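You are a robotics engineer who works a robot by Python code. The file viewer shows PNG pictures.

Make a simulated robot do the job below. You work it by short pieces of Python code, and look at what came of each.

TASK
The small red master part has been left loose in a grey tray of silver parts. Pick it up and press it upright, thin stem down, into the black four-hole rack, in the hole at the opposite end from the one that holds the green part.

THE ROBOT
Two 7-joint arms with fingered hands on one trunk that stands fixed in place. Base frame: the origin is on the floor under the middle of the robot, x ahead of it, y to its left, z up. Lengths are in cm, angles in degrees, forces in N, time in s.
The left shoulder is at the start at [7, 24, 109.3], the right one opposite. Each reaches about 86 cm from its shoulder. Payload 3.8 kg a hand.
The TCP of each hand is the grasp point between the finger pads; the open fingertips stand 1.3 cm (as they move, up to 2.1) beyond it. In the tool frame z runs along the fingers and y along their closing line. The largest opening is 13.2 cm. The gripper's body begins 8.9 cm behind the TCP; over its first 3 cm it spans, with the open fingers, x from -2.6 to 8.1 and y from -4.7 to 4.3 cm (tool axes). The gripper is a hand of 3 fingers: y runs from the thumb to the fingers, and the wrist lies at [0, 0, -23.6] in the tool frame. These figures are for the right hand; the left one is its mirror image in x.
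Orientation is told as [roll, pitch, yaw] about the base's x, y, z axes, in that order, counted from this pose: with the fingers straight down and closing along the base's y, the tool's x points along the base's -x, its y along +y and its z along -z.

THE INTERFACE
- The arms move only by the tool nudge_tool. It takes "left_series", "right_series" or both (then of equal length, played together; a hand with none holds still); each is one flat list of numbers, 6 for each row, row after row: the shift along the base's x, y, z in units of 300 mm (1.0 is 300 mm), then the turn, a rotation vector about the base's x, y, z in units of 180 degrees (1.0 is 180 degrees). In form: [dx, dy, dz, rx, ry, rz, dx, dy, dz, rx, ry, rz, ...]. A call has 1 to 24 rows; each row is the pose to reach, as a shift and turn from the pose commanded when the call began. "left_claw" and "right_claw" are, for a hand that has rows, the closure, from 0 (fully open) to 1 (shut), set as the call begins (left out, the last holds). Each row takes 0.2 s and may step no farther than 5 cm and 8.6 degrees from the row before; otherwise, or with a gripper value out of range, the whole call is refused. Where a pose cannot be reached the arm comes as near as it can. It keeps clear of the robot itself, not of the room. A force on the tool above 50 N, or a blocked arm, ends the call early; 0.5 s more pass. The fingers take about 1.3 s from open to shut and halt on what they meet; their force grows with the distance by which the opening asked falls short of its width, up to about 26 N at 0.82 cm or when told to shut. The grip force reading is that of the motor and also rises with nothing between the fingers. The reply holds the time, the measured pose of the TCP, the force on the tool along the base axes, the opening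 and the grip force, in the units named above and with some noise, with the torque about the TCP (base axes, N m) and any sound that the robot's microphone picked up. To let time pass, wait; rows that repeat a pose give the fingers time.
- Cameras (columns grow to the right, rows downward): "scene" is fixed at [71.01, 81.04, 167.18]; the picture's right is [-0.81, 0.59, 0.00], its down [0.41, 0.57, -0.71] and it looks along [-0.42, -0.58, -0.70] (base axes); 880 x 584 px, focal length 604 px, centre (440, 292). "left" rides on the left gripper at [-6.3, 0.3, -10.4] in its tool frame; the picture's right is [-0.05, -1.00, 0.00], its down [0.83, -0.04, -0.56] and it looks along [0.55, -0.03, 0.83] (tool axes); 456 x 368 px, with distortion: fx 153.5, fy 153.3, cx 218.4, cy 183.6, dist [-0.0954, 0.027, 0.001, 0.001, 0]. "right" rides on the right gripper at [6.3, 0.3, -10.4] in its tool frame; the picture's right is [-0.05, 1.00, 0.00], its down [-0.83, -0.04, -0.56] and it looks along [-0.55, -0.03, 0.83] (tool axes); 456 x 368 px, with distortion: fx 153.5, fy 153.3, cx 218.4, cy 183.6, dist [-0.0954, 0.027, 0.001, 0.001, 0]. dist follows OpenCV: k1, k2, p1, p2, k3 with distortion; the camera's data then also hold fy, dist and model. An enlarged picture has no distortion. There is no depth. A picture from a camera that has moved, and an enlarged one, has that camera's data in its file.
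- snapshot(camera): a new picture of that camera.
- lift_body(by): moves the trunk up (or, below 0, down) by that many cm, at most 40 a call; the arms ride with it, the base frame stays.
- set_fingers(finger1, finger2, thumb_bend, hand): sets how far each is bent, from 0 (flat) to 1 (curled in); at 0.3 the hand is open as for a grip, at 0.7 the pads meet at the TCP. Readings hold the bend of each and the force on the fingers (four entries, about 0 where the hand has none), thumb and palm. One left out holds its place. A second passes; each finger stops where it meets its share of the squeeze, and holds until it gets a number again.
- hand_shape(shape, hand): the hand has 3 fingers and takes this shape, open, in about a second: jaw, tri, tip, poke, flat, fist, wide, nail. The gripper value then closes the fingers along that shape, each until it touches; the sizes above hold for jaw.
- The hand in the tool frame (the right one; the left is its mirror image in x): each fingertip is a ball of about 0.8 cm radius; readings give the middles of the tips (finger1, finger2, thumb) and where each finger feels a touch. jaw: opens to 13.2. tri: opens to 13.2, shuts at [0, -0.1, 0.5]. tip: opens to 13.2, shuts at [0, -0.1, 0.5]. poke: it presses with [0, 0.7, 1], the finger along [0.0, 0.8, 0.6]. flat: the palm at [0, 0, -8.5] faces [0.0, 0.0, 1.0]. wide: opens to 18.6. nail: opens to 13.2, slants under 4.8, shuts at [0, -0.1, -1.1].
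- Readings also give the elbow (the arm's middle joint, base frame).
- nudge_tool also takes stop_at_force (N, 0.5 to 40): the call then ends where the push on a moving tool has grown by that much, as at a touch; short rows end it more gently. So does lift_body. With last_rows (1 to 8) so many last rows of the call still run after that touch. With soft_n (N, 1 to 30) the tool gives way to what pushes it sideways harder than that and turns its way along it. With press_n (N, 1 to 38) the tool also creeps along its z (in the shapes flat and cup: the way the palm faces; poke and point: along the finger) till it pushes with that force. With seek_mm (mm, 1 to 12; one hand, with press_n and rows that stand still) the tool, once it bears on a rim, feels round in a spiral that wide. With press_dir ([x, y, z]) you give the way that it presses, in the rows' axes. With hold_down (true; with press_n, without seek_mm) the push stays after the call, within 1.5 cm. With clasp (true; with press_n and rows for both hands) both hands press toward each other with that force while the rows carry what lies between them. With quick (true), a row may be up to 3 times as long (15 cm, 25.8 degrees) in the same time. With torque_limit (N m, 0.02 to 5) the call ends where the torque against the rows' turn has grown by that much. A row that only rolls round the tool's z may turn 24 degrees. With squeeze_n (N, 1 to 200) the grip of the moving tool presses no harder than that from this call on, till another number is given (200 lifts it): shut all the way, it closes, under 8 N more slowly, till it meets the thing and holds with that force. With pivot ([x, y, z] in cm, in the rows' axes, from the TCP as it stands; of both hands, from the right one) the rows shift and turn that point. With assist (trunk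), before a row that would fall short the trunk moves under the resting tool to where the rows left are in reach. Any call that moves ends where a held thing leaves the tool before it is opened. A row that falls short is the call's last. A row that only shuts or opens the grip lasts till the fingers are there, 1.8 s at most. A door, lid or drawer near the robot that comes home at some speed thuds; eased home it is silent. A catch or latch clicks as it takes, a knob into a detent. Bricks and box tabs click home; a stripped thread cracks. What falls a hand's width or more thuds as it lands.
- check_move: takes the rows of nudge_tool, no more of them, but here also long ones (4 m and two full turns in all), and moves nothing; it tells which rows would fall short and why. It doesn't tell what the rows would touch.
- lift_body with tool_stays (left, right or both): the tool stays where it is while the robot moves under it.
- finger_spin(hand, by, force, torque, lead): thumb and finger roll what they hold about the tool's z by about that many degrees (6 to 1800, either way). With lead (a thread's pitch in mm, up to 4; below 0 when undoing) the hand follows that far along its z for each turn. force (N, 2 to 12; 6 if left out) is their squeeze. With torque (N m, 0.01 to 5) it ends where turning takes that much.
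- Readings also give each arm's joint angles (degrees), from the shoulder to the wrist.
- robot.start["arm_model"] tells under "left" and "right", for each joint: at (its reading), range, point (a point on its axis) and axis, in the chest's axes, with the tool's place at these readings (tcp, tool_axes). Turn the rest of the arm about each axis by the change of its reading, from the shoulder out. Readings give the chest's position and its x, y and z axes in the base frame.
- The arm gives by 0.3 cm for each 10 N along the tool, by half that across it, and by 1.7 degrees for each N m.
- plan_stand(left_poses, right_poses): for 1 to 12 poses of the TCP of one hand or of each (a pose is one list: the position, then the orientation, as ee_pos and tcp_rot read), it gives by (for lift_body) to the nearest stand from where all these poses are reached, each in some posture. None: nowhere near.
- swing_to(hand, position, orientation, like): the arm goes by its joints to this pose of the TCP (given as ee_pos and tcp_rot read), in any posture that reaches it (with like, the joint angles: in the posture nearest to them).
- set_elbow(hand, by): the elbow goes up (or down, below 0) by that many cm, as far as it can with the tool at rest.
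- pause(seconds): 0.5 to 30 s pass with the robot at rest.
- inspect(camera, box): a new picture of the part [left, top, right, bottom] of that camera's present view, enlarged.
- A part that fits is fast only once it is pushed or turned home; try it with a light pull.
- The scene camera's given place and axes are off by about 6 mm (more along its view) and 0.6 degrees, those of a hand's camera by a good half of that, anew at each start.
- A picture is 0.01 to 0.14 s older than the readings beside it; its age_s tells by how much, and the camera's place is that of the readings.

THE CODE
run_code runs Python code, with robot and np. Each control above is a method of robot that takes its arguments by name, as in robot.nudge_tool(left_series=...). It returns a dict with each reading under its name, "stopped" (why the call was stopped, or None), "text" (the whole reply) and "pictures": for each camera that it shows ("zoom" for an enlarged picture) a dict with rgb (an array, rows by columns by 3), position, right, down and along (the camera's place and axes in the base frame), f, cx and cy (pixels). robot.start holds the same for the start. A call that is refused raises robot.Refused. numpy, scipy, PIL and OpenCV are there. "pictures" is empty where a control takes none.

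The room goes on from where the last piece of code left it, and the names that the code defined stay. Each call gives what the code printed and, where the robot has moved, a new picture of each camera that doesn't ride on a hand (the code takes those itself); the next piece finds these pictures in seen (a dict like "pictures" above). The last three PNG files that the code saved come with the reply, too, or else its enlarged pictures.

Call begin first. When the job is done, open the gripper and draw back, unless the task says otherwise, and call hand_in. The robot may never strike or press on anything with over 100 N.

Request:
begin()

```text
The code runs in /workdir/runs/start0.
clock: 0.0
left_ee_pos: [31.66, 37.24, 116.31]
left_tcp_rot: [0.0, 0.0, 0.0]
left_contact_force: [-0.4, 0.5, 0.2]
left_moment: [0.02, -0.03, -0.03]
left_width: 13.2
left_gripper_force: 0.1
left_shape: jaw
left_bend: [0.3, 0.3, 0.3]
left_finger forces: [0.0, 0.1, 0.0, 0.0, 0.0, 0.0]
left_fingertips: [[-1.22, 7.35, 0.51], [1.22, 7.4, 0.54], [0.02, -7.48, 0.35]]
left_joint angles: [54.2, 132.6, -1.0, 107.6, -42.2, 104.9, -61.8]
left_elbow: [5.96, 48.91, 130.09]
right_ee_pos: [30.34, 2.25, 128.31]
right_tcp_rot: [0.0, -0.1, 0.0]
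right_contact_force: [0.3, 0.4, 0.3]
right_moment: [0.02, 0.06, -0.02]
right_width: 13.19
right_gripper_force: 0.1
right_shape: jaw
right_bend: [0.3, 0.3, 0.3]
right_finger forces: [0.1, 0.0, 0.0, 0.0, 0.0, 0.0]
right_fingertips: [[1.16, 7.47, 0.5], [-1.19, 7.31, 0.51], [0.0, -7.49, 0.35]]
right_joint angles: [161.0, 39.9, -68.0, 77.2, 137.5, -115.2, -0.5]
right_elbow: [28.24, -24.01, 137.5]
trunk travel left (down, up): [-40.0, 8.2]
chest position: [3.37, -0.04, 109.98]
chest axes: [[0.9148, 0.0, -0.4039], [0.0, 1.0, 0.0], [0.4039, 0.0, 0.9148]]
at 0 s; pictures: scene
```

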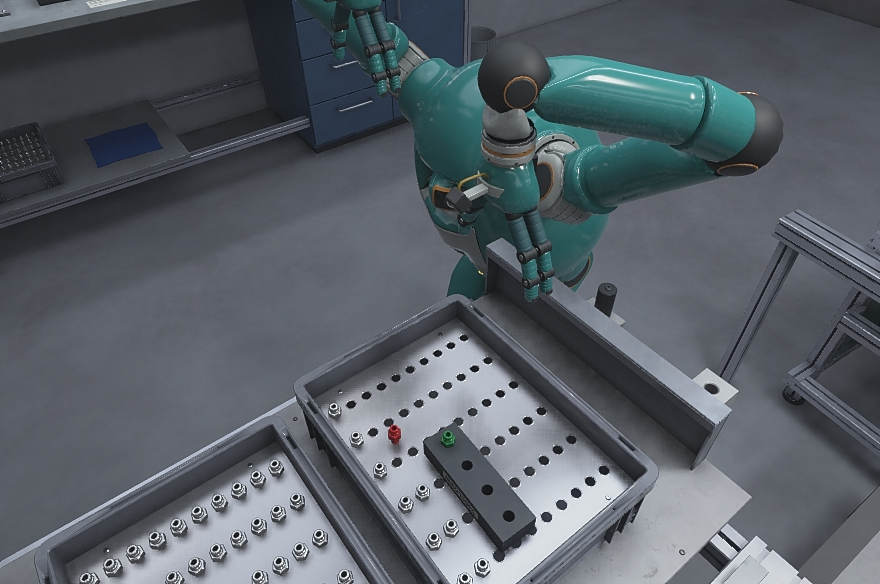

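```python
from PIL import Image
import json
def save(p,name,scale=1):
    im=Image.fromarray(p['rgb'])
    if scale!=1: im=im.resize((int(im.width*scale),int(im.height*scale)),Image.LANCZOS)
    im.save(name)
r=robot.inspect(camera='scene',box=[330,390,570,570])
z=r['pictures']['zoom']; save(z,'z1.png'); print({k:v for k,v in z.items() if k!='rgb'}, z['rgb'].shape)
r=robot.inspect(camera='scene',box=[370,410,470,480])
z2=r['pictures']['zoom']; save(z2,'z2.png'); print({k:v for k,v in z2.items() if k!='rgb'})
r=robot.snapshot(camera='left'); l=r['pictures']['left']; save(l,'l.png',2); print({k:v for k,v in l.items() if k!='rgb'})
print(robot.start['arm_model'])
print({k:v for k,v in robot.start['pictures']['scene'].items() if k!='rgb'})
```

```text
{'position': array([ 71.01,  81.04, 167.18]), 'right': array([-0.8092,  0.5876,  0.    ]), 'down': array([ 0.4116,  0.5668, -0.7137]), 'along': array([-0.4193, -0.5775, -0.7005]), 'f': 1961.4, 'cx': 407.6, 'cy': -318.0, 'age_s': 0.068} (584, 880, 3)
{'position': array([ 71.01,  81.04, 167.18]), 'right': array([-0.8092,  0.5876,  0.    ]), 'down': array([ 0.4116,  0.5668, -0.7137]), 'along': array([-0.4193, -0.5775, -0.7005]), 'f': 5043.6, 'cx': 606.9, 'cy': -984.5, 'age_s': 0.068}
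{'position': array([ 37.96,  37.61, 126.77]), 'right': array([ 5.190e-02, -9.986e-01, -4.000e-04]), 'down': array([-0.8314, -0.0434,  0.554 ]), 'along': array([-0.5533, -0.0283, -0.8325]), 'f': 153.5, 'cx': 218.4, 'cy': 183.6, 'fy': 153.3, 'dist': array([-0.0954,  0.027 ,  0.001 ,  0.001 ,  0.    ]), 'model': 'radial', 'age_s': 0.039}
{'left': {'at': [54.22, 132.65, -1.04, 107.63, -42.21, 104.85, -61.75], 'range': [[-66.0, 170.0], [-23.0, 147.0], [-147.0, 147.0], [2.0, 144.0], [-164.0, 164.0], [-115.0, 115.0], [-172.0, 172.0]], 'point': [[2.0, 17.39, 0.0], [3.66, 24.04, 0.81], [0.28, 31.66, 5.71], [-5.82, 48.78, 19.42], [0.16, 46.44, 27.05], [13.83, 37.18, 38.76], [16.05, 37.18, 33.73]], 'axis': [[0.0, -0.9553, -0.2955], [0.5846, -0.2398, 0.7751], [0.3487, -0.7883, -0.5069], [0.7218, 0.5709, -0.3913], [-0.6754, 0.4574, -0.5785], [0.433, 0.8809, 0.191], [-0.4039, 0.0001, 0.9148]], 'slides': [False, False, False, False, False, False, False], 'tcp': [23.38, 37.18, 17.14], 'tool_axes': [[-0.9148, 0.0, -0.4039], [0.0, 1.0, -0.0001], [0.4039, -0.0001, -0.9148]]}, 'right': {'at': [160.95, 39.89, -68.01, 77.2, 137.49, -115.17, -0.5], 'range': [[-66.0, 170.0], [-23.0, 147.0], [-147.0, 147.0], [2.0, 144.0], [-164.0, 164.0], [-115.0, 115.0], [-172.0, 172.0]], 'point': [[2.0, -17.39, 0.0], [2.67, -23.12, 3.79], [5.58, -24.19, 12.95], [11.67, -23.88, 34.88], [11.13, -16.2, 41.22], [7.8, 2.11, 49.16], [10.02, 2.11, 44.13]], 'axis': [[0.0, -0.9553, 0.2955], [0.9453, -0.0964, -0.3117], [0.301, -0.1109, 0.9471], [-0.9236, -0.2809, 0.2607], [-0.1646, 0.905, 0.3923], [0.9148, -0.0087, 0.4039], [0.4039, 0.0001, -0.9148]], 'slides': [False, False, False, False, False, False, False], 'tcp': [17.34, 2.11, 27.54], 'tool_axes': [[-0.9148, 0.0, -0.4039], [0.0, 1.0, 0.0001], [0.4039, 0.0001, -0.9148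]]}}
{'position': array([ 71.01,  81.04, 167.18]), 'right': array([-0.8092,  0.5876,  0.    ]), 'down': array([ 0.4116,  0.5668, -0.7137]), 'along': array([-0.4193, -0.5775, -0.7005]), 'f': 604.5, 'cx': 440.0, 'cy': 292.0, 'age_s': 0.068}
at 0 s; pictures: z1.png, z2.png, l.png
```

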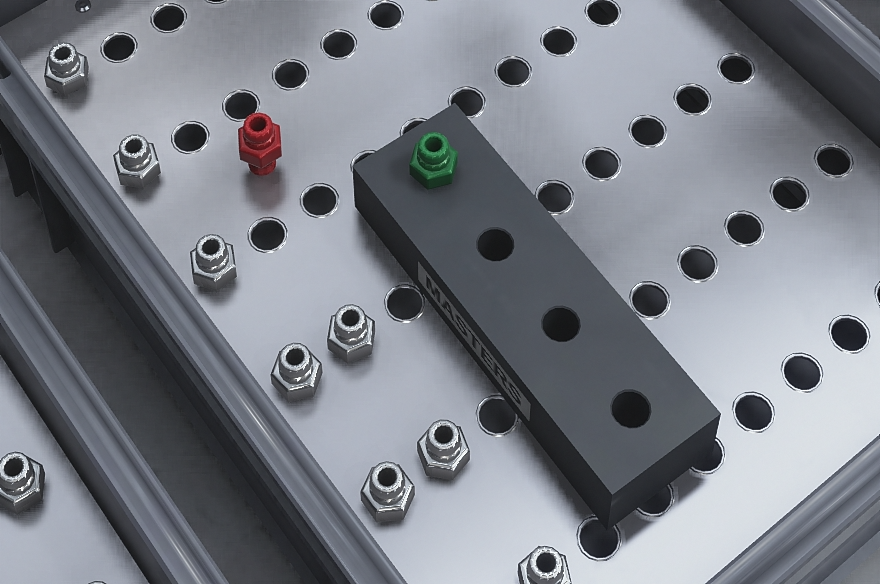

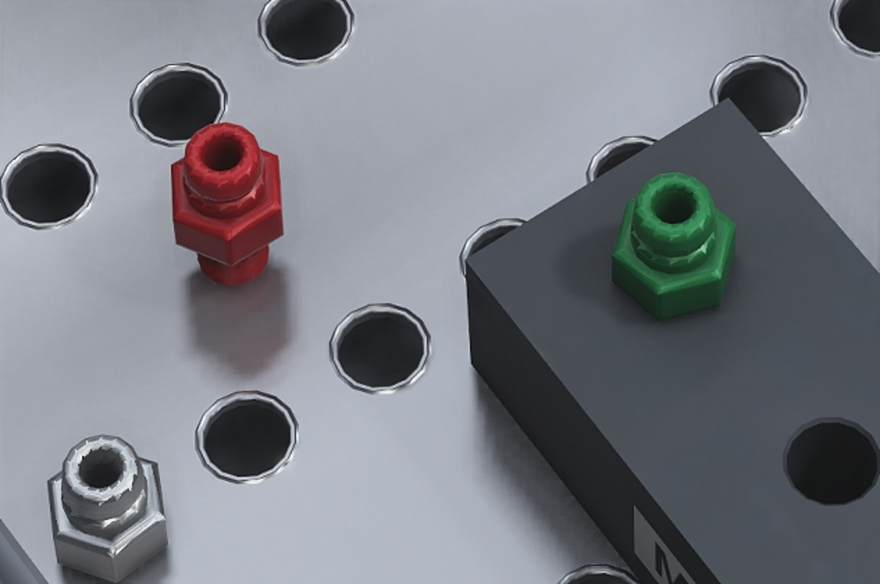

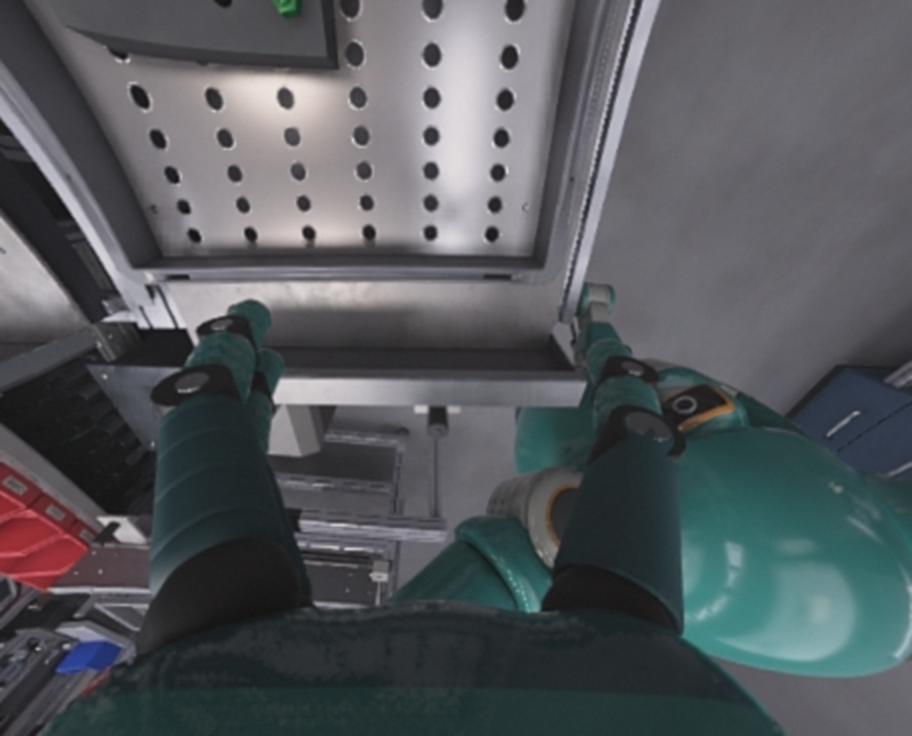

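```python
import cv2
from scipy.spatial.transform import Rotation as Rot
def ray(p,u,v):
    if 'dist' in p and p['dist'] is not None:
        K=np.array([[p['f'],0,p['cx']],[0,p.get('fy',p['f']),p['cy']],[0,0,1.]])
        xy=cv2.undistortPointsIter(np.array([[[u,v]]],float),K,np.array(p['dist'],float),None,None,(3,100,1e-9))[0,0]
    else:
        xy=np.array([(u-p['cx'])/p['f'],(v-p['cy'])/p.get('fy',p['f'])])
    d=xy[0]*np.array(p['right'])+xy[1]*np.array(p['down'])+np.array(p['along'])
    return np.array(p['position'],float), d/np.linalg.norm(d)
def tri(rs):
    A=np.zeros((3,3));b=np.zeros(3)
    for o,d in rs:
        M=np.eye(3)-np.outer(d,d);A+=M;b+=M@o
    x=np.linalg.solve(A,b)
    return x,[float(np.linalg.norm(np.cross(x-o,d))) for o,d in rs]
def onz(p,u,v,z):
    o,d=ray(p,u,v); return o+d*(z-o[2])/d[2]
def proj(p,X):
    X=np.array(X,float)-p['position']; c=np.array([X@p['right'],X@p['down'],X@p['along']])
    if 'dist' in p and p['dist'] is not None:
        K=np.array([[p['f'],0,p['cx']],[0,p.get('fy',p['f']),p['cy']],[0,0,1.]])
        return cv2.projectPoints(c[None],np.zeros(3),np.zeros(3),K,np.array(p['dist'],float))[0].ravel()
    return np.array([p['cx']+p['f']*c[0]/c[2],p['cy']+p['f']*c[1]/c[2]])
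sc=robot.start['pictures']['scene']
print(tri([ray(sc,463.5,338),ray(l,491/2,234/2)]))
print(tri([ray(sc,604,470),ray(l,194/2,235/2)]))
print(tri([ray(z,457,104),ray(l,334/2,66/2)]))
print(tri([ray(z,434,160),ray(l,287/2,3/2)]))
```

```text
(array([32.47664942, 32.82348315, 96.72200783]), [0.775806605505165, 0.7758066055051821])
(array([31.47672581, 61.40519007, 96.43695229]), [0.6218422567539228, 0.6218422567539177])
(array([43.57261485, 45.48086299, 99.12738388]), [0.6966677887895417, 0.6966677887895496])
(array([ 46.13654994,  47.61271598, 100.14237976]), [0.5439402573144787, 0.5439402573144777])
at 0 s; pictures: none, as the robot has not moved
```

```python
R0=np.array([[-1,0,0],[0,1,0],[0,0,-1.]])
def Rtool(rpy): return Rot.from_euler('xyz',rpy,degrees=True).as_matrix()@R0
state={'last':robot.start}
def show(r,keys=('ee_pos','tcp_rot','contact_force','moment','width','gripper_force')):
    print('t',r.get('clock'),'stopped',r.get('stopped'),{k:r.get('left_'+k) for k in keys})
def rows_to(dp,rv,step=3.0,astep=6.0,hold=0):
    dp=np.array(dp,float);rv=np.array(rv,float)
    n=max(1,int(np.ceil(max(np.linalg.norm(dp)/step,np.linalg.norm(rv)/astep))))
    rows=[]
    for i in range(1,n+1):
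        rows+=list(dp*i/n/30)+list(rv*i/n/180)
    rows+=rows[-6:]*hold
    return [float(x) for x in rows]
def rel(dp,rv=(0,0,0),step=3.0,astep=6.0,hold=0,**kw):
    r=robot.nudge_tool(left_series=rows_to(dp,rv,step,astep,hold),**kw); state['last']=r; return r
def goto(p,rpy=None,step=3.0,astep=6.0,hold=1,**kw):
    c=state['last']; dp=np.array(p,float)-np.array(c['left_ee_pos'])
    rv=np.zeros(3)
    if rpy is not None:
        rv=Rot.from_matrix(Rtool(rpy)@Rtool(c['left_tcp_rot']).T).as_rotvec(degrees=True)
    return rel(dp,rv,step,astep,hold,**kw)
views=[]
def snap(name=None,scale=2):
    r=robot.snapshot(camera='left'); p=r['pictures']['left']
    if 'left_ee_pos' in r: state['last']=r
    p['tcp']=np.array(state['last']['left_ee_pos']); p['rpy']=np.array(state['last']['left_tcp_rot'])
    views.append(p)
    if name: save(p,name,scale)
    return p
print(onz(z2,233,265,96.6), onz(z,631,408,99.1), onz(z,434,165,99.1))
print(robot.check_move(left_series=rows_to([18,8,-2],[0,0,0]))['text'])
r=goto([50,45,114],[0,0,0]); show(r); print(r['text'])
p=snap('l.png')
print(list(robot.snapshot(camera='left').keys()))
```

```text
[50.30680214 42.37220612 96.6       ] [45.66607197 59.81327025 99.1       ] [45.46134579 47.63012306 99.1       ]
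every row is in reach
left fingertips at the last pose, as now bent (base frame): [[50.9, 52.6, 113.8], [48.5, 52.6, 113.8], [49.7, 37.7, 113.9]]
t 2.0 stopped None {'ee_pos': [50.17, 44.85, 113.98], 'tcp_rot': [0.0, 0.0, -0.1], 'contact_force': [0.3, -0.7, -0.1], 'moment': [-0.03, 0.01, 0.0], 'width': 13.2, 'gripper_force': 0.2}
clock: 2.0
left_ee_pos: [50.17, 44.85, 113.98]
left_tcp_rot: [0.0, 0.0, -0.1]
left_contact_force: [0.3, -0.7, -0.1]
left_moment: [-0.03, 0.01, 0.0]
left_width: 13.2
left_gripper_force: 0.2
left_shape: jaw
left_bend: [0.3, 0.3, 0.3]
left_finger forces: [0.1, 0.1, 0.0, 0.0, 0.0, 0.1]
left_fingertips: [[-1.22, 7.35, 0.51], [1.22, 7.4, 0.54], [0.02, -7.48, 0.35]]
left_joint angles: [-10.0, 144.3, 28.9, 57.6, -43.0, 98.9, -91.4]
left_elbow: [21.27, 42.11, 130.63]
right_ee_pos: [30.29, 2.25, 128.33]
right_tcp_rot: [0.0, -0.1, 0.0]
right_contact_force: [0.5, 1.0, -0.5]
right_moment: [-0.05, -0.02, 0.03]
right_width: 13.19
right_gripper_force: 0.0
right_shape: jaw
right_bend: [0.3, 0.3, 0.3]
right_finger forces: [0.0, 0.0, 0.0, 0.0, 0.1, 0.0]
right_fingertips: [[1.16, 7.47, 0.5], [-1.19, 7.31, 0.51], [0.0, -7.49, 0.35]]
right_joint angles: [161.1, 39.8, -68.0, 77.1, 137.5, -115.3, -0.5]
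right_elbow: [28.33, -23.75, 137.23]
left joints allow a turn about the tool's z of: [80.0, -260.0]
trunk travel left (down, up): [-40.0, 8.2]
chest position: [3.38, -0.07, 110.02]
chest axes: [[0.9144, 0.0, -0.4049], [0.0, 1.0, 0.0001], [0.4049, -0.0001, 0.9144]]
['stopped', 'text', 'taken', 'pictures']
at 2 s; pictures: scene, l.png
```

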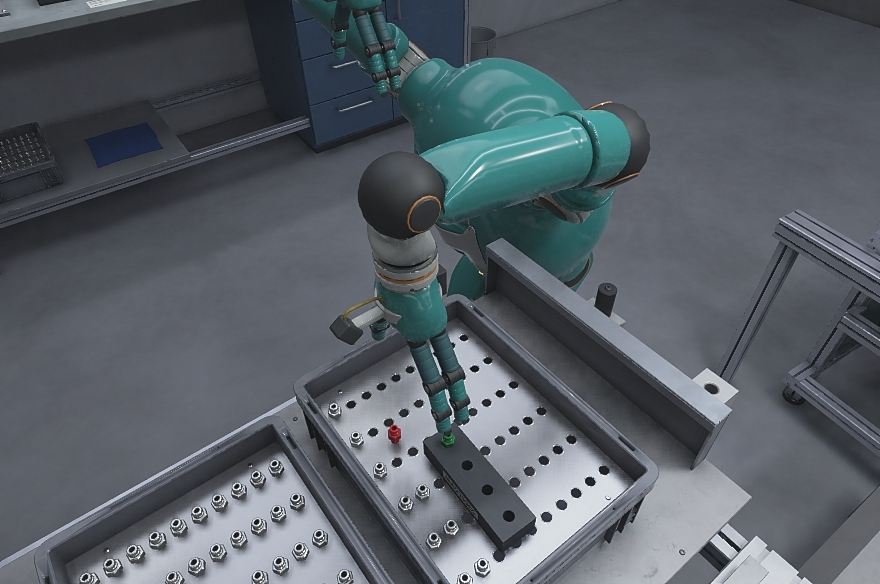

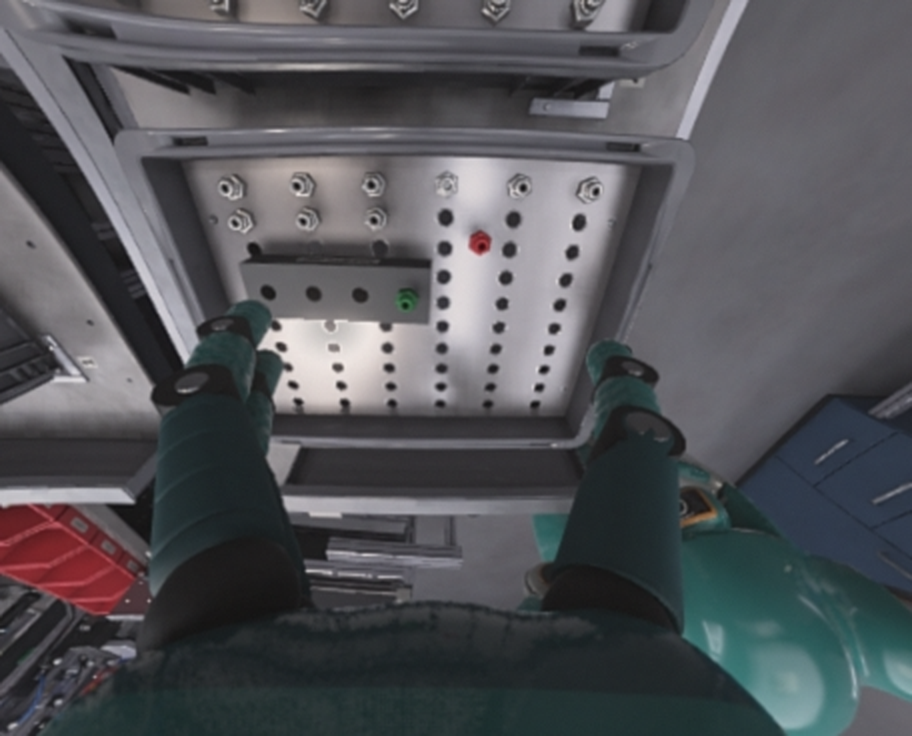

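```python
def zoom(box,name=None,cam='left'):
    r=robot.inspect(camera=cam,box=[int(b) for b in box]); p=r['pictures']['zoom']
    p['tcp']=np.array(state['last']['left_ee_pos']); p['rpy']=np.array(state['last']['left_tcp_rot'])
    if name: save(p,name)
    return p
A1=zoom([110,80,290,200],'a1.png'); print({k:v for k,v in A1.items() if k!='rgb'},A1['rgb'].shape)
for sh in ['tri','tip','nail','jaw']:
    r=robot.hand_shape(shape=sh,hand='left'); state['last']=r
    r=rel([0,0,0],left_claw=0.85,hold=2)
    print(sh,r['left_width'],r['left_fingertips'],r['left_bend'])
    if sh in('tip','nail'):
        zoom([150,130,290,270],sh+'.png')
```

```text
{'position': array([ 56.36,  45.34, 124.52]), 'right': array([ 0.0498, -0.9988, -0.0017]), 'down': array([-0.8305, -0.0423,  0.5554]), 'along': array([-0.5547, -0.0263, -0.8316]), 'f': 362.2, 'cx': 277.0, 'cy': 298.6, 'age_s': 0.031, 'tcp': array([ 50.17,  44.85, 113.98]), 'rpy': array([ 0. ,  0. , -0.1])} (373, 456, 3)
tri 2.08 [[-1.21, 1.67, 0.51], [1.2, 1.68, 0.46], [0.03, -1.93, 0.37]] [0.65, 0.65, 0.64]
tip 2.02 [[-1.2, 1.82, 0.48], [1.18, 1.79, 0.57], [-0.08, -1.93, 0.43]] [0.64, 0.64, 0.64]
nail 1.96 [[-1.18, 1.69, -1.08], [1.16, 1.74, -1.07], [0.01, -2.0, -1.26]] [0.7, 0.7, 0.53]
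jaw 1.99 [[-1.27, 1.8, 0.55], [1.22, 1.77, 0.46], [0.01, -1.81, 0.39]] [0.64, 0.64, 0.64]
at 17 s; pictures: scene, a1.png, tip.png, nail.png
```

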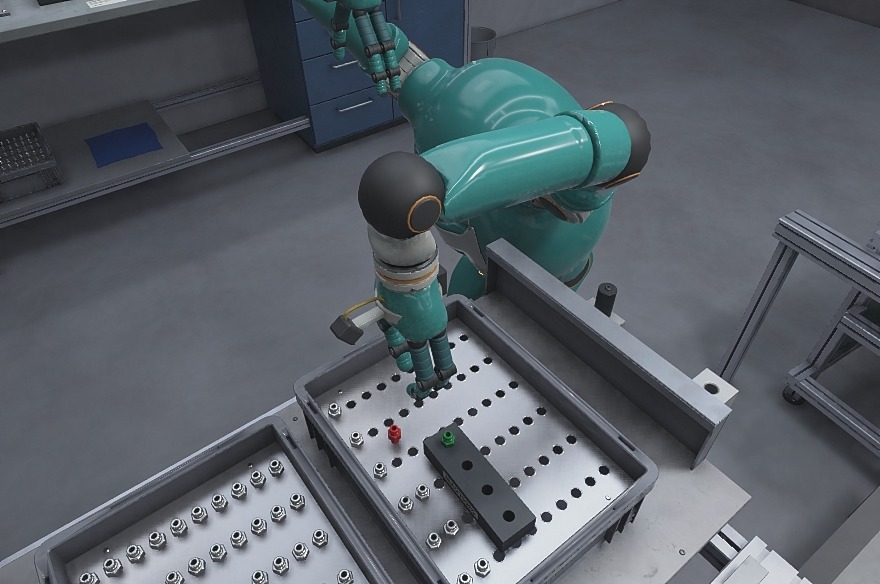

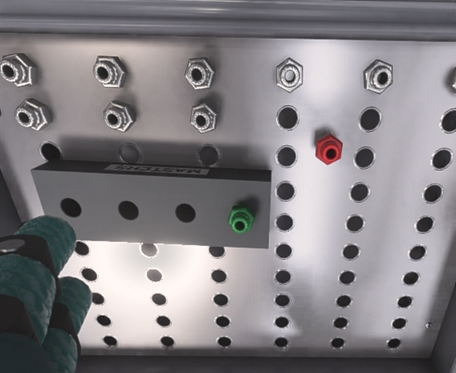

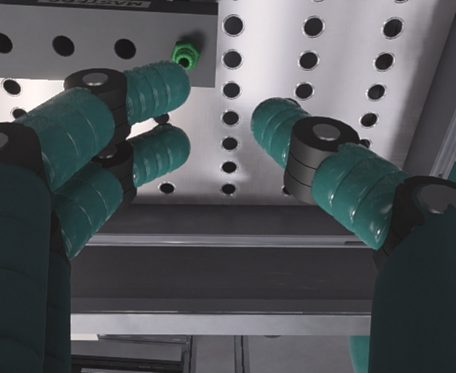

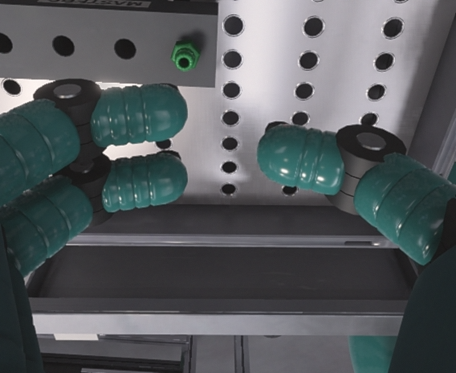

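```python
pts={'red':np.array([50.6,42.8,99.3]),'green':np.array([45.6,47.8,101.0]),'h2':np.array([45.6,51.8,99.1]),'h3':np.array([45.6,55.8,99.1]),'h4':np.array([45.6,59.8,99.1])}
def zoom_at(X,p,w=76,name=None):
    u,v=proj(p,X); h=w*368/456
    u=np.clip(u,w/2,456-w/2); v=np.clip(v,h/2,368-h/2)
    return zoom([round(u-w/2),round(v-h/2),round(u+w/2),round(v+h/2)],name)
sets=[]
def collect(names=('red','green','h4')):
    p=snap(); s={'full':p}
    for n in names: s[n]=zoom_at(pts[n],p)
    sets.append(s); return s
def sheet(ss,names,fn):
    rows=[np.hstack([cv2.resize(s[n]['rgb'],(456,368)) for n in names]) for s in ss]
    Image.fromarray(np.vstack(rows)).save(fn)
r=goto([50,45,108],[0,0,0],left_claw=0.3,hold=3); show(r); collect()
r=goto([46,54,108],[0,0,0],hold=3); show(r); collect()
r=goto([54,52,108],[0,0,0],hold=3); show(r); collect()
sheet(sets,['full','red','green','h4'],'s.png')
```

```text
t 18.1 stopped None {'ee_pos': [50.06, 45.0, 108.16], 'tcp_rot': [0.0, 0.0, 0.0], 'contact_force': [-0.9, -0.1, -0.8], 'moment': [-0.01, -0.02, 0.01], 'width': 8.99, 'gripper_force': 0.0}
t 19.5 stopped None {'ee_pos': [45.68, 54.18, 107.97], 'tcp_rot': [0.0, 0.0, 0.0], 'contact_force': [-0.2, -0.1, 0.3], 'moment': [0.01, 0.0, 0.01], 'width': 9.02, 'gripper_force': 0.1}
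t 21.2 stopped None {'ee_pos': [53.94, 51.96, 107.89], 'tcp_rot': [0.0, 0.0, 0.0], 'contact_force': [-0.3, -0.2, 0.0], 'moment': [0.03, 0.0, -0.02], 'width': 9.02, 'gripper_force': 0.0}
at 21 s; pictures: scene, s.png
```

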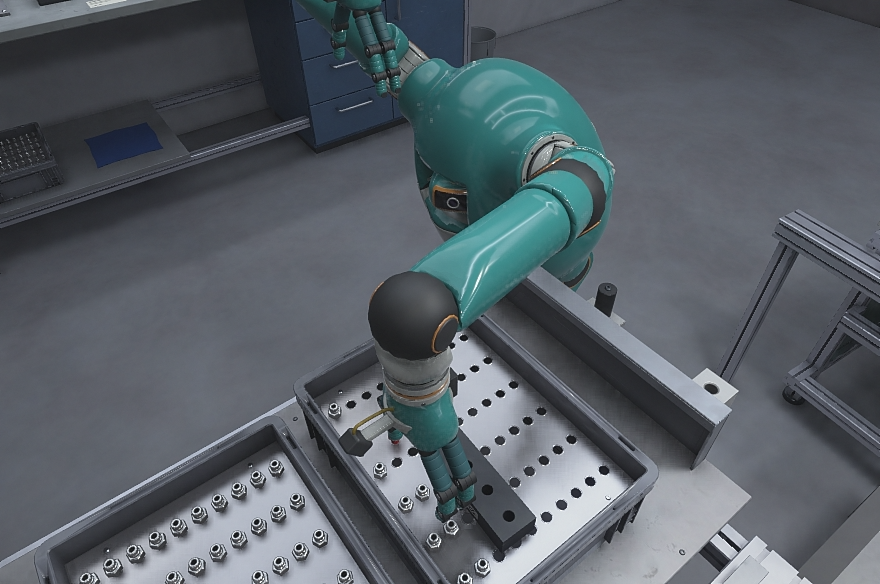

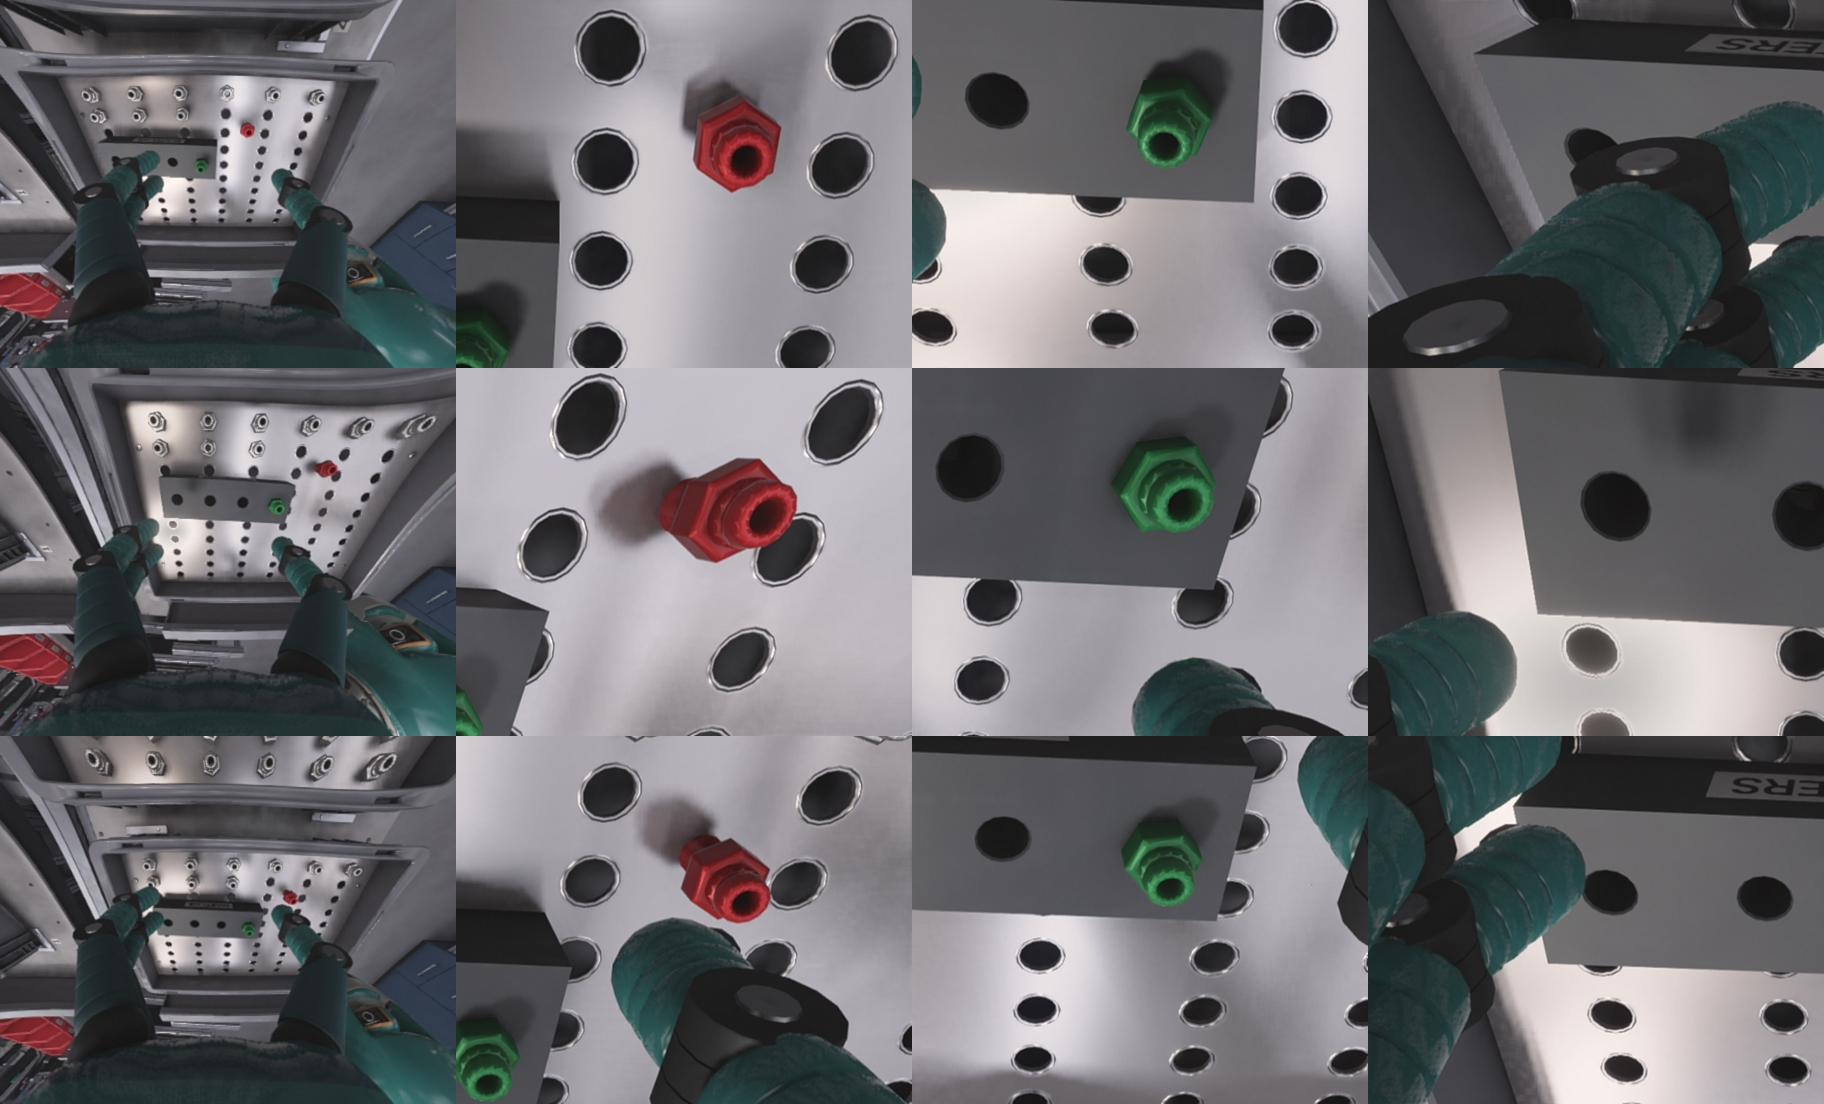

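```python
def sray(s,n,u,v):
    p=s[n]; H,W=p['rgb'].shape[:2]
    return ray(p,(u%456)*W/456,(v%368)*H/368)
print([s[n]['rgb'].shape for s in sets for n in ('red','green','h4')])
print('redtop',tri([sray(sets[0],'red',745,160),sray(sets[1],'red',767,515),sray(sets[2],'red',747,903)]))
print('greentop',tri([sray(sets[0],'green',1163,146),sray(sets[1],'green',1185,505),sray(sets[2],'green',1167,888)]))
print('h2',tri([sray(sets[0],'green',997,100),sray(sets[1],'green',970,467),sray(sets[2],'green',1003,838)]))
print('h4',tri([sray(sets[1],'h4',1615,506),sray(sets[2],'h4',1610,892)]))
print('plate hole',tri([sray(sets[0],'red',607,160),sray(sets[1],'red',552,545),sray(sets[2],'red',590,881)]))
print('plate hole',tri([sray(sets[0],'red',861,52),sray(sets[1],'red',843,423),sray(sets[2],'red',828,795)]))
for rpy in ([0,0,70],[0,0,-70]):
  print(robot.check_move(left_series=rows_to([-6,-3,0],rpy))['text'])
```

```text
[(373, 456, 3), (373, 456, 3), (373, 456, 3), (373, 456, 3), (373, 456, 3), (373, 456, 3), (373, 456, 3), (373, 456, 3), (373, 456, 3)]
redtop (array([51.43630962, 41.5303043 , 99.68386479]), [0.02824986684439551, 0.03805678641926108, 0.05924315781522296])
greentop (array([ 46.94249689,  47.32755888, 101.49535801]), [0.03694860749647159, 0.02231683016308003, 0.03935052309053137])
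h2 (array([46.977828  , 51.27987026, 99.72748081]), [0.03657274582724469, 0.014428025165614472, 0.03963997055367453])
h4 (array([46.94379612, 59.24793425, 99.68132057]), [0.02704803909875519, 0.02704803909874199])
plate hole (array([50.44729101, 44.231218  , 96.62300303]), [0.002995067302324001, 0.02624082298449586, 0.02864561187741852])
plate hole (array([53.18608884, 38.66048836, 96.63619406]), [0.022176337535327547, 0.012398941526620454, 0.03295905781213003])
every row is in reach
left fingertips at the last pose, as now bent (base frame): [[43.4, 51.9, 107.3], [42.6, 49.6, 107.3], [53.3, 47.0, 107.5]]
every row is in reach
left fingertips at the last pose, as now bent (base frame): [[53.6, 49.6, 107.3], [52.7, 51.9, 107.3], [42.9, 47.0, 107.5]]
at 21 s; pictures: scene
```

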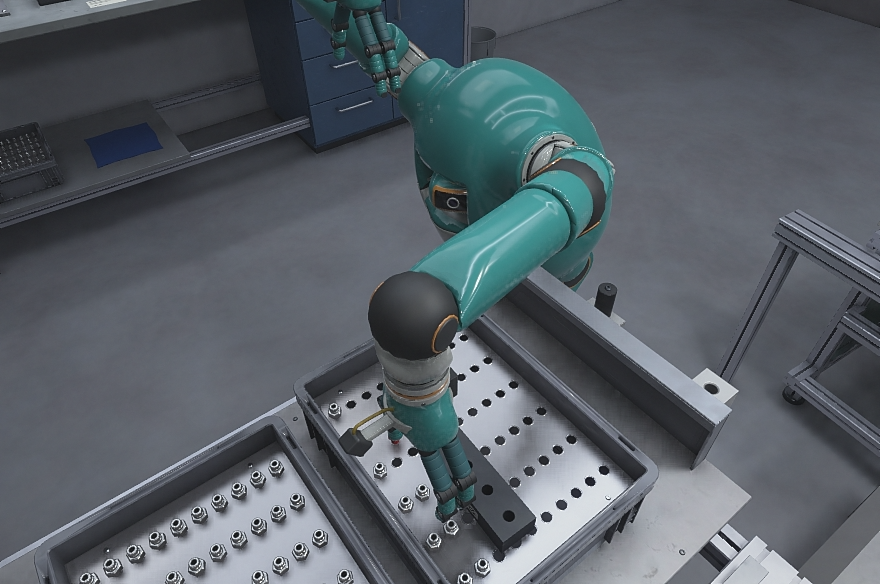

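```python
pts.update(red=np.array([51.44,41.53,99.0]),green=np.array([46.94,49,100.5]),h4=np.array([46.94,59.25,99.7]))
r=goto([48,48,108],[0,0,65],left_claw=0.0,hold=3); show(r); collect()
r=goto([48,50,108],[0,0,-65],hold=3,astep=7.5); show(r); collect()
r=goto([47,46,106.5],[0,0,0],hold=3); show(r); collect()
sheet(sets[3:],['full','red','green','h4'],'s.png')
```

```text
t 24.1 stopped None {'ee_pos': [48.13, 47.8, 108.11], 'tcp_rot': [-0.2, 0.0, 65.0], 'contact_force': [-0.5, 0.5, 0.0], 'moment': [0.01, 0.0, 0.02], 'width': 13.07, 'gripper_force': 0.0}
t 28.3 stopped None {'ee_pos': [47.98, 50.18, 107.87], 'tcp_rot': [0.3, -0.1, -65.1], 'contact_force': [0.0, 0.1, 0.7], 'moment': [-0.01, 0.0, -0.01], 'width': 13.07, 'gripper_force': 0.0}
t 31.2 stopped None {'ee_pos': [46.95, 45.98, 106.53], 'tcp_rot': [0.0, 0.0, 0.2], 'contact_force': [-0.1, 0.0, 0.3], 'moment': [0.01, -0.01, -0.02], 'width': 13.07, 'gripper_force': 0.1}
at 31 s; pictures: scene, s.png
```

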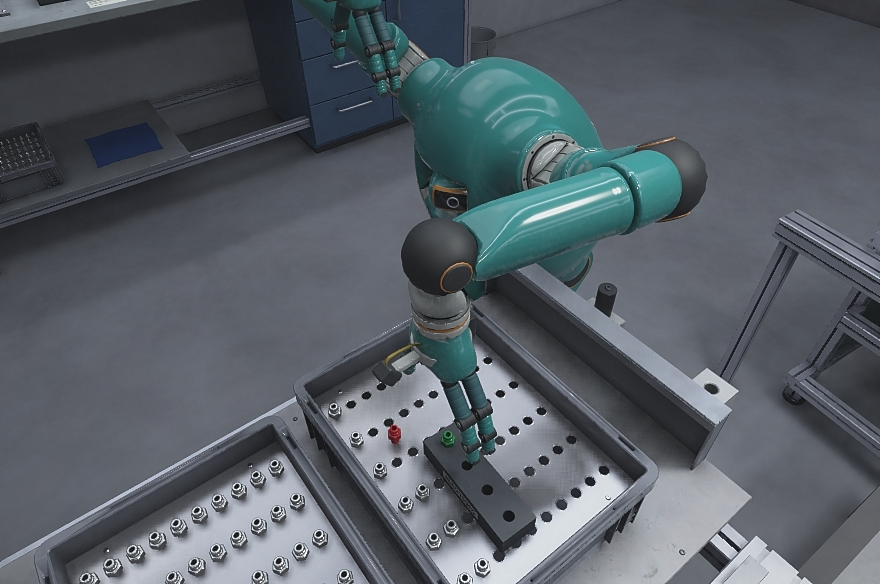

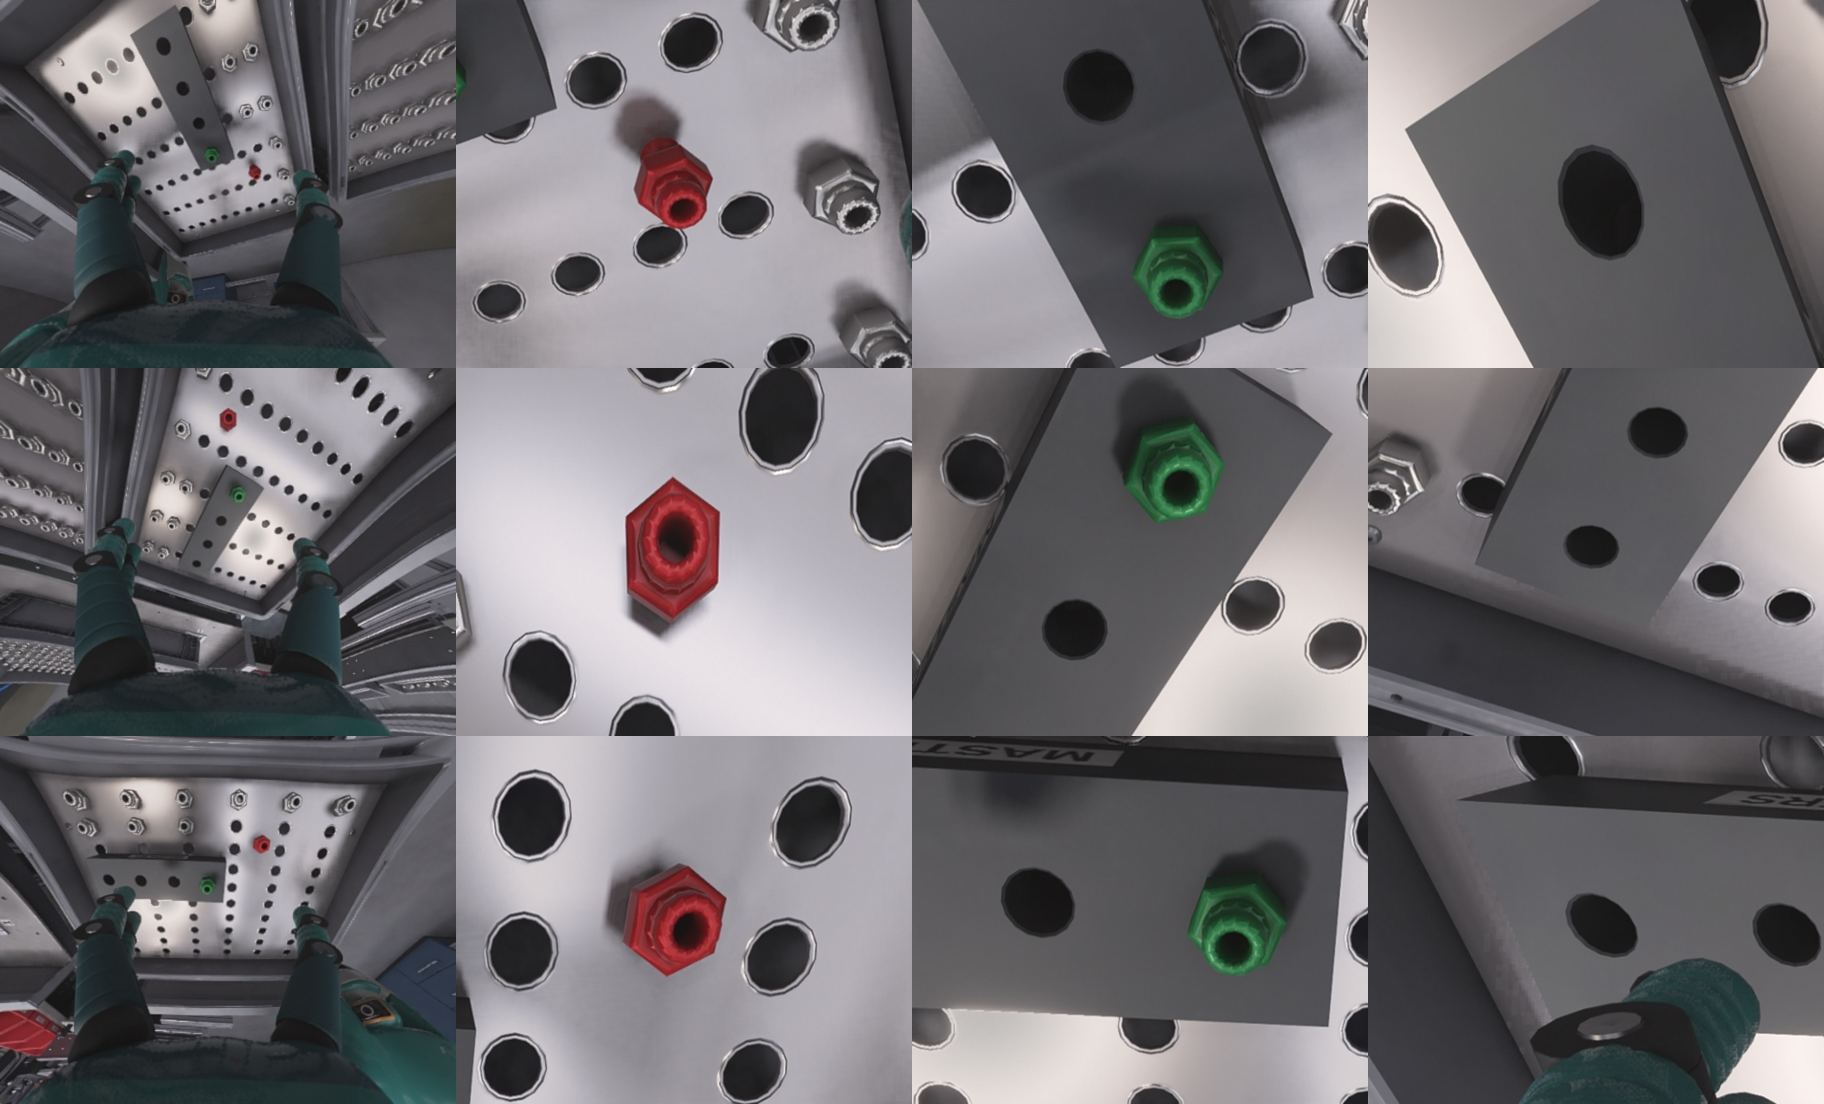

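```python
from scipy.optimize import least_squares
obs=[('redtop',0,'red',745,160),('redtop',1,'red',767,515),('redtop',2,'red',747,903),('redtop',3,'red',684,208),('redtop',4,'red',674,537),('redtop',5,'red',690,931),
('greentop',0,'green',1163,146),('greentop',1,'green',1185,505),('greentop',2,'green',1167,888),('greentop',3,'green',1176,293),('greentop',4,'green',1179,487),('greentop',5,'green',1234,947),
('h2',0,'green',997,100),('h2',1,'green',970,467),('h2',2,'green',1003,838),('h2',3,'green',1098,86),('h2',4,'green',1074,629),('h2',5,'green',1038,902),
('h4',1,'h4',1615,506),('h4',2,'h4',1610,892),('h4',3,'h4',1601,202),('h4',4,'h4',1591,546),('h4',5,'h4',1601,925),
('h3',2,'h4',1764,898),('h3',4,'h4',1658,431),('h3',5,'h4',1786,934),
('pa',0,'red',607,160),('pa',1,'red',552,545),('pa',2,'red',590,881),('pa',3,'red',596,79),('pa',4,'red',644,735),('pa',5,'red',521,950),
('pb',0,'red',861,52),('pb',1,'red',843,423),('pb',2,'red',828,795),('pb',3,'red',746,214),('pb',5,'red',811,822),
('pc',0,'red',611,47),('pc',1,'red',588,416),('pc',2,'red',609,793),('pc',3,'red',691,42),('pc',4,'red',540,676),('pc',5,'red',531,815)]
obs=[o for o in obs if not(o[0]=='pa' and o[1]==4)]
names=sorted(set(o[0] for o in obs))
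def corr(p,c):
    q=dict(p); Rc=np.array([p['right'],p['down'],p['along']]).T
    q['position']=p['position']+Rc@c[:3]
    Rn=Rc@Rot.from_rotvec(c[3:6],degrees=True).as_matrix()
    q['right'],q['down'],q['along']=Rn.T
    return q
def res(x):
    c=x[:6]; P=x[6:6+3*len(names)].reshape(-1,3); D=x[6+3*len(names):].reshape(-1,3); out=[]
    for n,i,k,u,v in obs:
        p=corr(sets[i][k],c); H,W=p['rgb'].shape[:2]
        out+=list((proj(p,P[names.index(n)]-D[i])-np.array([(u%456)*W/456,(v%368)*H/368]))/1.0)
    out+=list(c[:3]/0.3)+list(c[3:]/0.35)+list(D.ravel()/0.04)
    return np.array(out)
P0=[tri([sray(sets[i],k,u,v) for n2,i,k,u,v in obs if n2==n])[0] for n in names]
x0=np.r_[np.zeros(6),np.ravel(P0),np.zeros(18)]
s=least_squares(res,x0); C=s.x[:6]
cov=np.linalg.inv(s.jac.T@s.jac); sd=np.sqrt(np.diag(cov))
print(C.round(3),sd[:6].round(3), np.sqrt(np.mean(s.fun[:2*len(obs)]**2)))
PP={n:s.x[6+3*i:9+3*i] for i,n in enumerate(names)}
for i,n in enumerate(names): print(n,PP[n].round(2),sd[6+3*i:9+3*i].round(2))
print(s.x[-18:].reshape(-1,3).round(2))
# sizes
def sonz(i,k,u,v,zz):
    p=corr(sets[i][k],C); H,W=p['rgb'].shape[:2]
    return onz(p,(u%456)*W/456,(v%368)*H/368,zz)
zt=PP['redtop'][2]
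cs=[sonz(4,'red',u,v,zt-1.0) for u,v in [(673,478),(719,513),(718,577),(672,611),(627,577),(627,514)]]
print(np.round(cs,2)); 
for c in cs: d=c[:2]-np.mean(cs,0)[:2]; print(np.linalg.norm(d).round(2),np.degrees(np.arctan2(d[1],d[0])).round(1))
print('top dia',np.linalg.norm(sonz(4,'red',643,537,zt-.1)-sonz(4,'red',705,537,zt-.1)))
print('hole dia',np.linalg.norm(sonz(4,'green',1042,629,PP['h2'][2])-sonz(4,'green',1107,629,PP['h2'][2])))
print('stem dia',np.linalg.norm(onz(z2,198,262,96.8)-onz(z2,268,262,96.8)),'top',np.linalg.norm(onz(z2,184,160,99.5)-onz(z2,263,160,99.5)))
```

```text
[ 0.153 -0.145 -0.091 -0.183  0.117  0.115] [0.06  0.174 0.251 0.125 0.163 0.181] 0.6950834250254007
greentop [ 47.07  47.11 101.54] [0.03 0.03 0.31]
h2 [47.07 51.08 99.72] [0.03 0.03 0.31]
h3 [47.04 55.09 99.68] [0.04 0.05 0.32]
h4 [47.07 59.05 99.74] [0.05 0.05 0.32]
pa [50.57 44.04 96.7 ] [0.04 0.04 0.32]
pb [53.3  38.46 96.72] [0.05 0.06 0.32]
pc [53.1  44.14 96.73] [0.04 0.04 0.32]
redtop [51.55 41.33 99.74] [0.04 0.05 0.31]
[[ 0.   -0.02 -0.01]
 [ 0.   -0.01  0.04]
 [-0.01  0.02  0.  ]
 [ 0.02  0.01 -0.02]
 [ 0.02 -0.02 -0.01]
 [-0.03  0.01 -0.  ]]
[[51.98 40.51 98.74]
 [51.02 40.52 98.74]
 [50.57 41.28 98.74]
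 [51.08 42.1  98.74]
 [52.06 42.07 98.74]
 [52.47 41.3  98.74]]
0.91 -60.4
0.93 -123.4
0.96 -178.9
0.92 119.2
0.94 55.3
0.94 0.4
top dia 1.0756572630228485
hole dia 1.4380711241597182
stem dia 1.1139864380610287 top 1.2292155409135583
at 31 s; pictures: none, as the robot has not moved
```

```python
r=goto([47.05,55.1,103],[0,0,0],left_claw=0.85,hold=4); show(r)
r=goto([47.05,55.1,102],[0,0,0],hold=3); show(r)
r=rel([0,0,-1.6],step=0.1,stop_at_force=2.0); show(r); print(r['left_fingertips'],r['left_finger forces'])
r=robot.pause(seconds=0.6); state['last']=r; show(r); print(r['left_fingertips'],r['left_finger forces'])
T1=zoom([160,130,270,219],'t1.png')
r=rel([0,0,3],hold=2); show(r)
```

```text
t 33.3 stopped None {'ee_pos': [47.13, 54.94, 103.08], 'tcp_rot': [0.0, 0.0, 0.2], 'contact_force': [0.3, 0.4, 0.0], 'moment': [0.0, -0.01, 0.02], 'width': 2.56, 'gripper_force': 1.8}
t 34.3 stopped None {'ee_pos': [47.08, 55.09, 102.04], 'tcp_rot': [0.0, 0.2, -0.3], 'contact_force': [-0.2, -0.7, 0.5], 'moment': [0.01, 0.0, 0.0], 'width': 2.03, 'gripper_force': 0.1}
t 36.8 stopped stopped in row 10 (left hand): the force on the tool changed by as much as was asked; the commanded pose now lies on the row's line, as far along as the tool got {'ee_pos': [47.16, 55.21, 101.11], 'tcp_rot': [-0.1, 0.1, -0.3], 'contact_force': [-0.4, -0.3, 0.5], 'moment': [0.02, 0.02, 0.01], 'width': 2.07, 'gripper_force': 0.0}
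[[-1.28, 1.78, 0.51], [1.15, 1.8, 0.57], [0.03, -1.87, 0.44]] [0.1, 0.0, 0.1, 0.0, 0.4, 0.2]
t 37.4 stopped None {'ee_pos': [47.16, 55.21, 101.11], 'tcp_rot': [-0.1, 0.1, -0.3], 'contact_force': [-0.7, 0.1, 0.7], 'moment': [0.04, -0.02, 0.01], 'width': 2.07, 'gripper_force': 0.1}
[[-1.28, 1.78, 0.51], [1.15, 1.8, 0.57], [0.03, -1.87, 0.44]] [0.0, 0.0, 0.0, 0.0, 0.2, 0.1]
t 38.3 stopped None {'ee_pos': [46.94, 55.48, 104.15], 'tcp_rot': [0.0, 0.1, -0.3], 'contact_force': [1.1, -0.3, 0.2], 'moment': [0.0, 0.01, 0.01], 'width': 2.07, 'gripper_force': 0.0}
at 38 s; pictures: scene, t1.png
```

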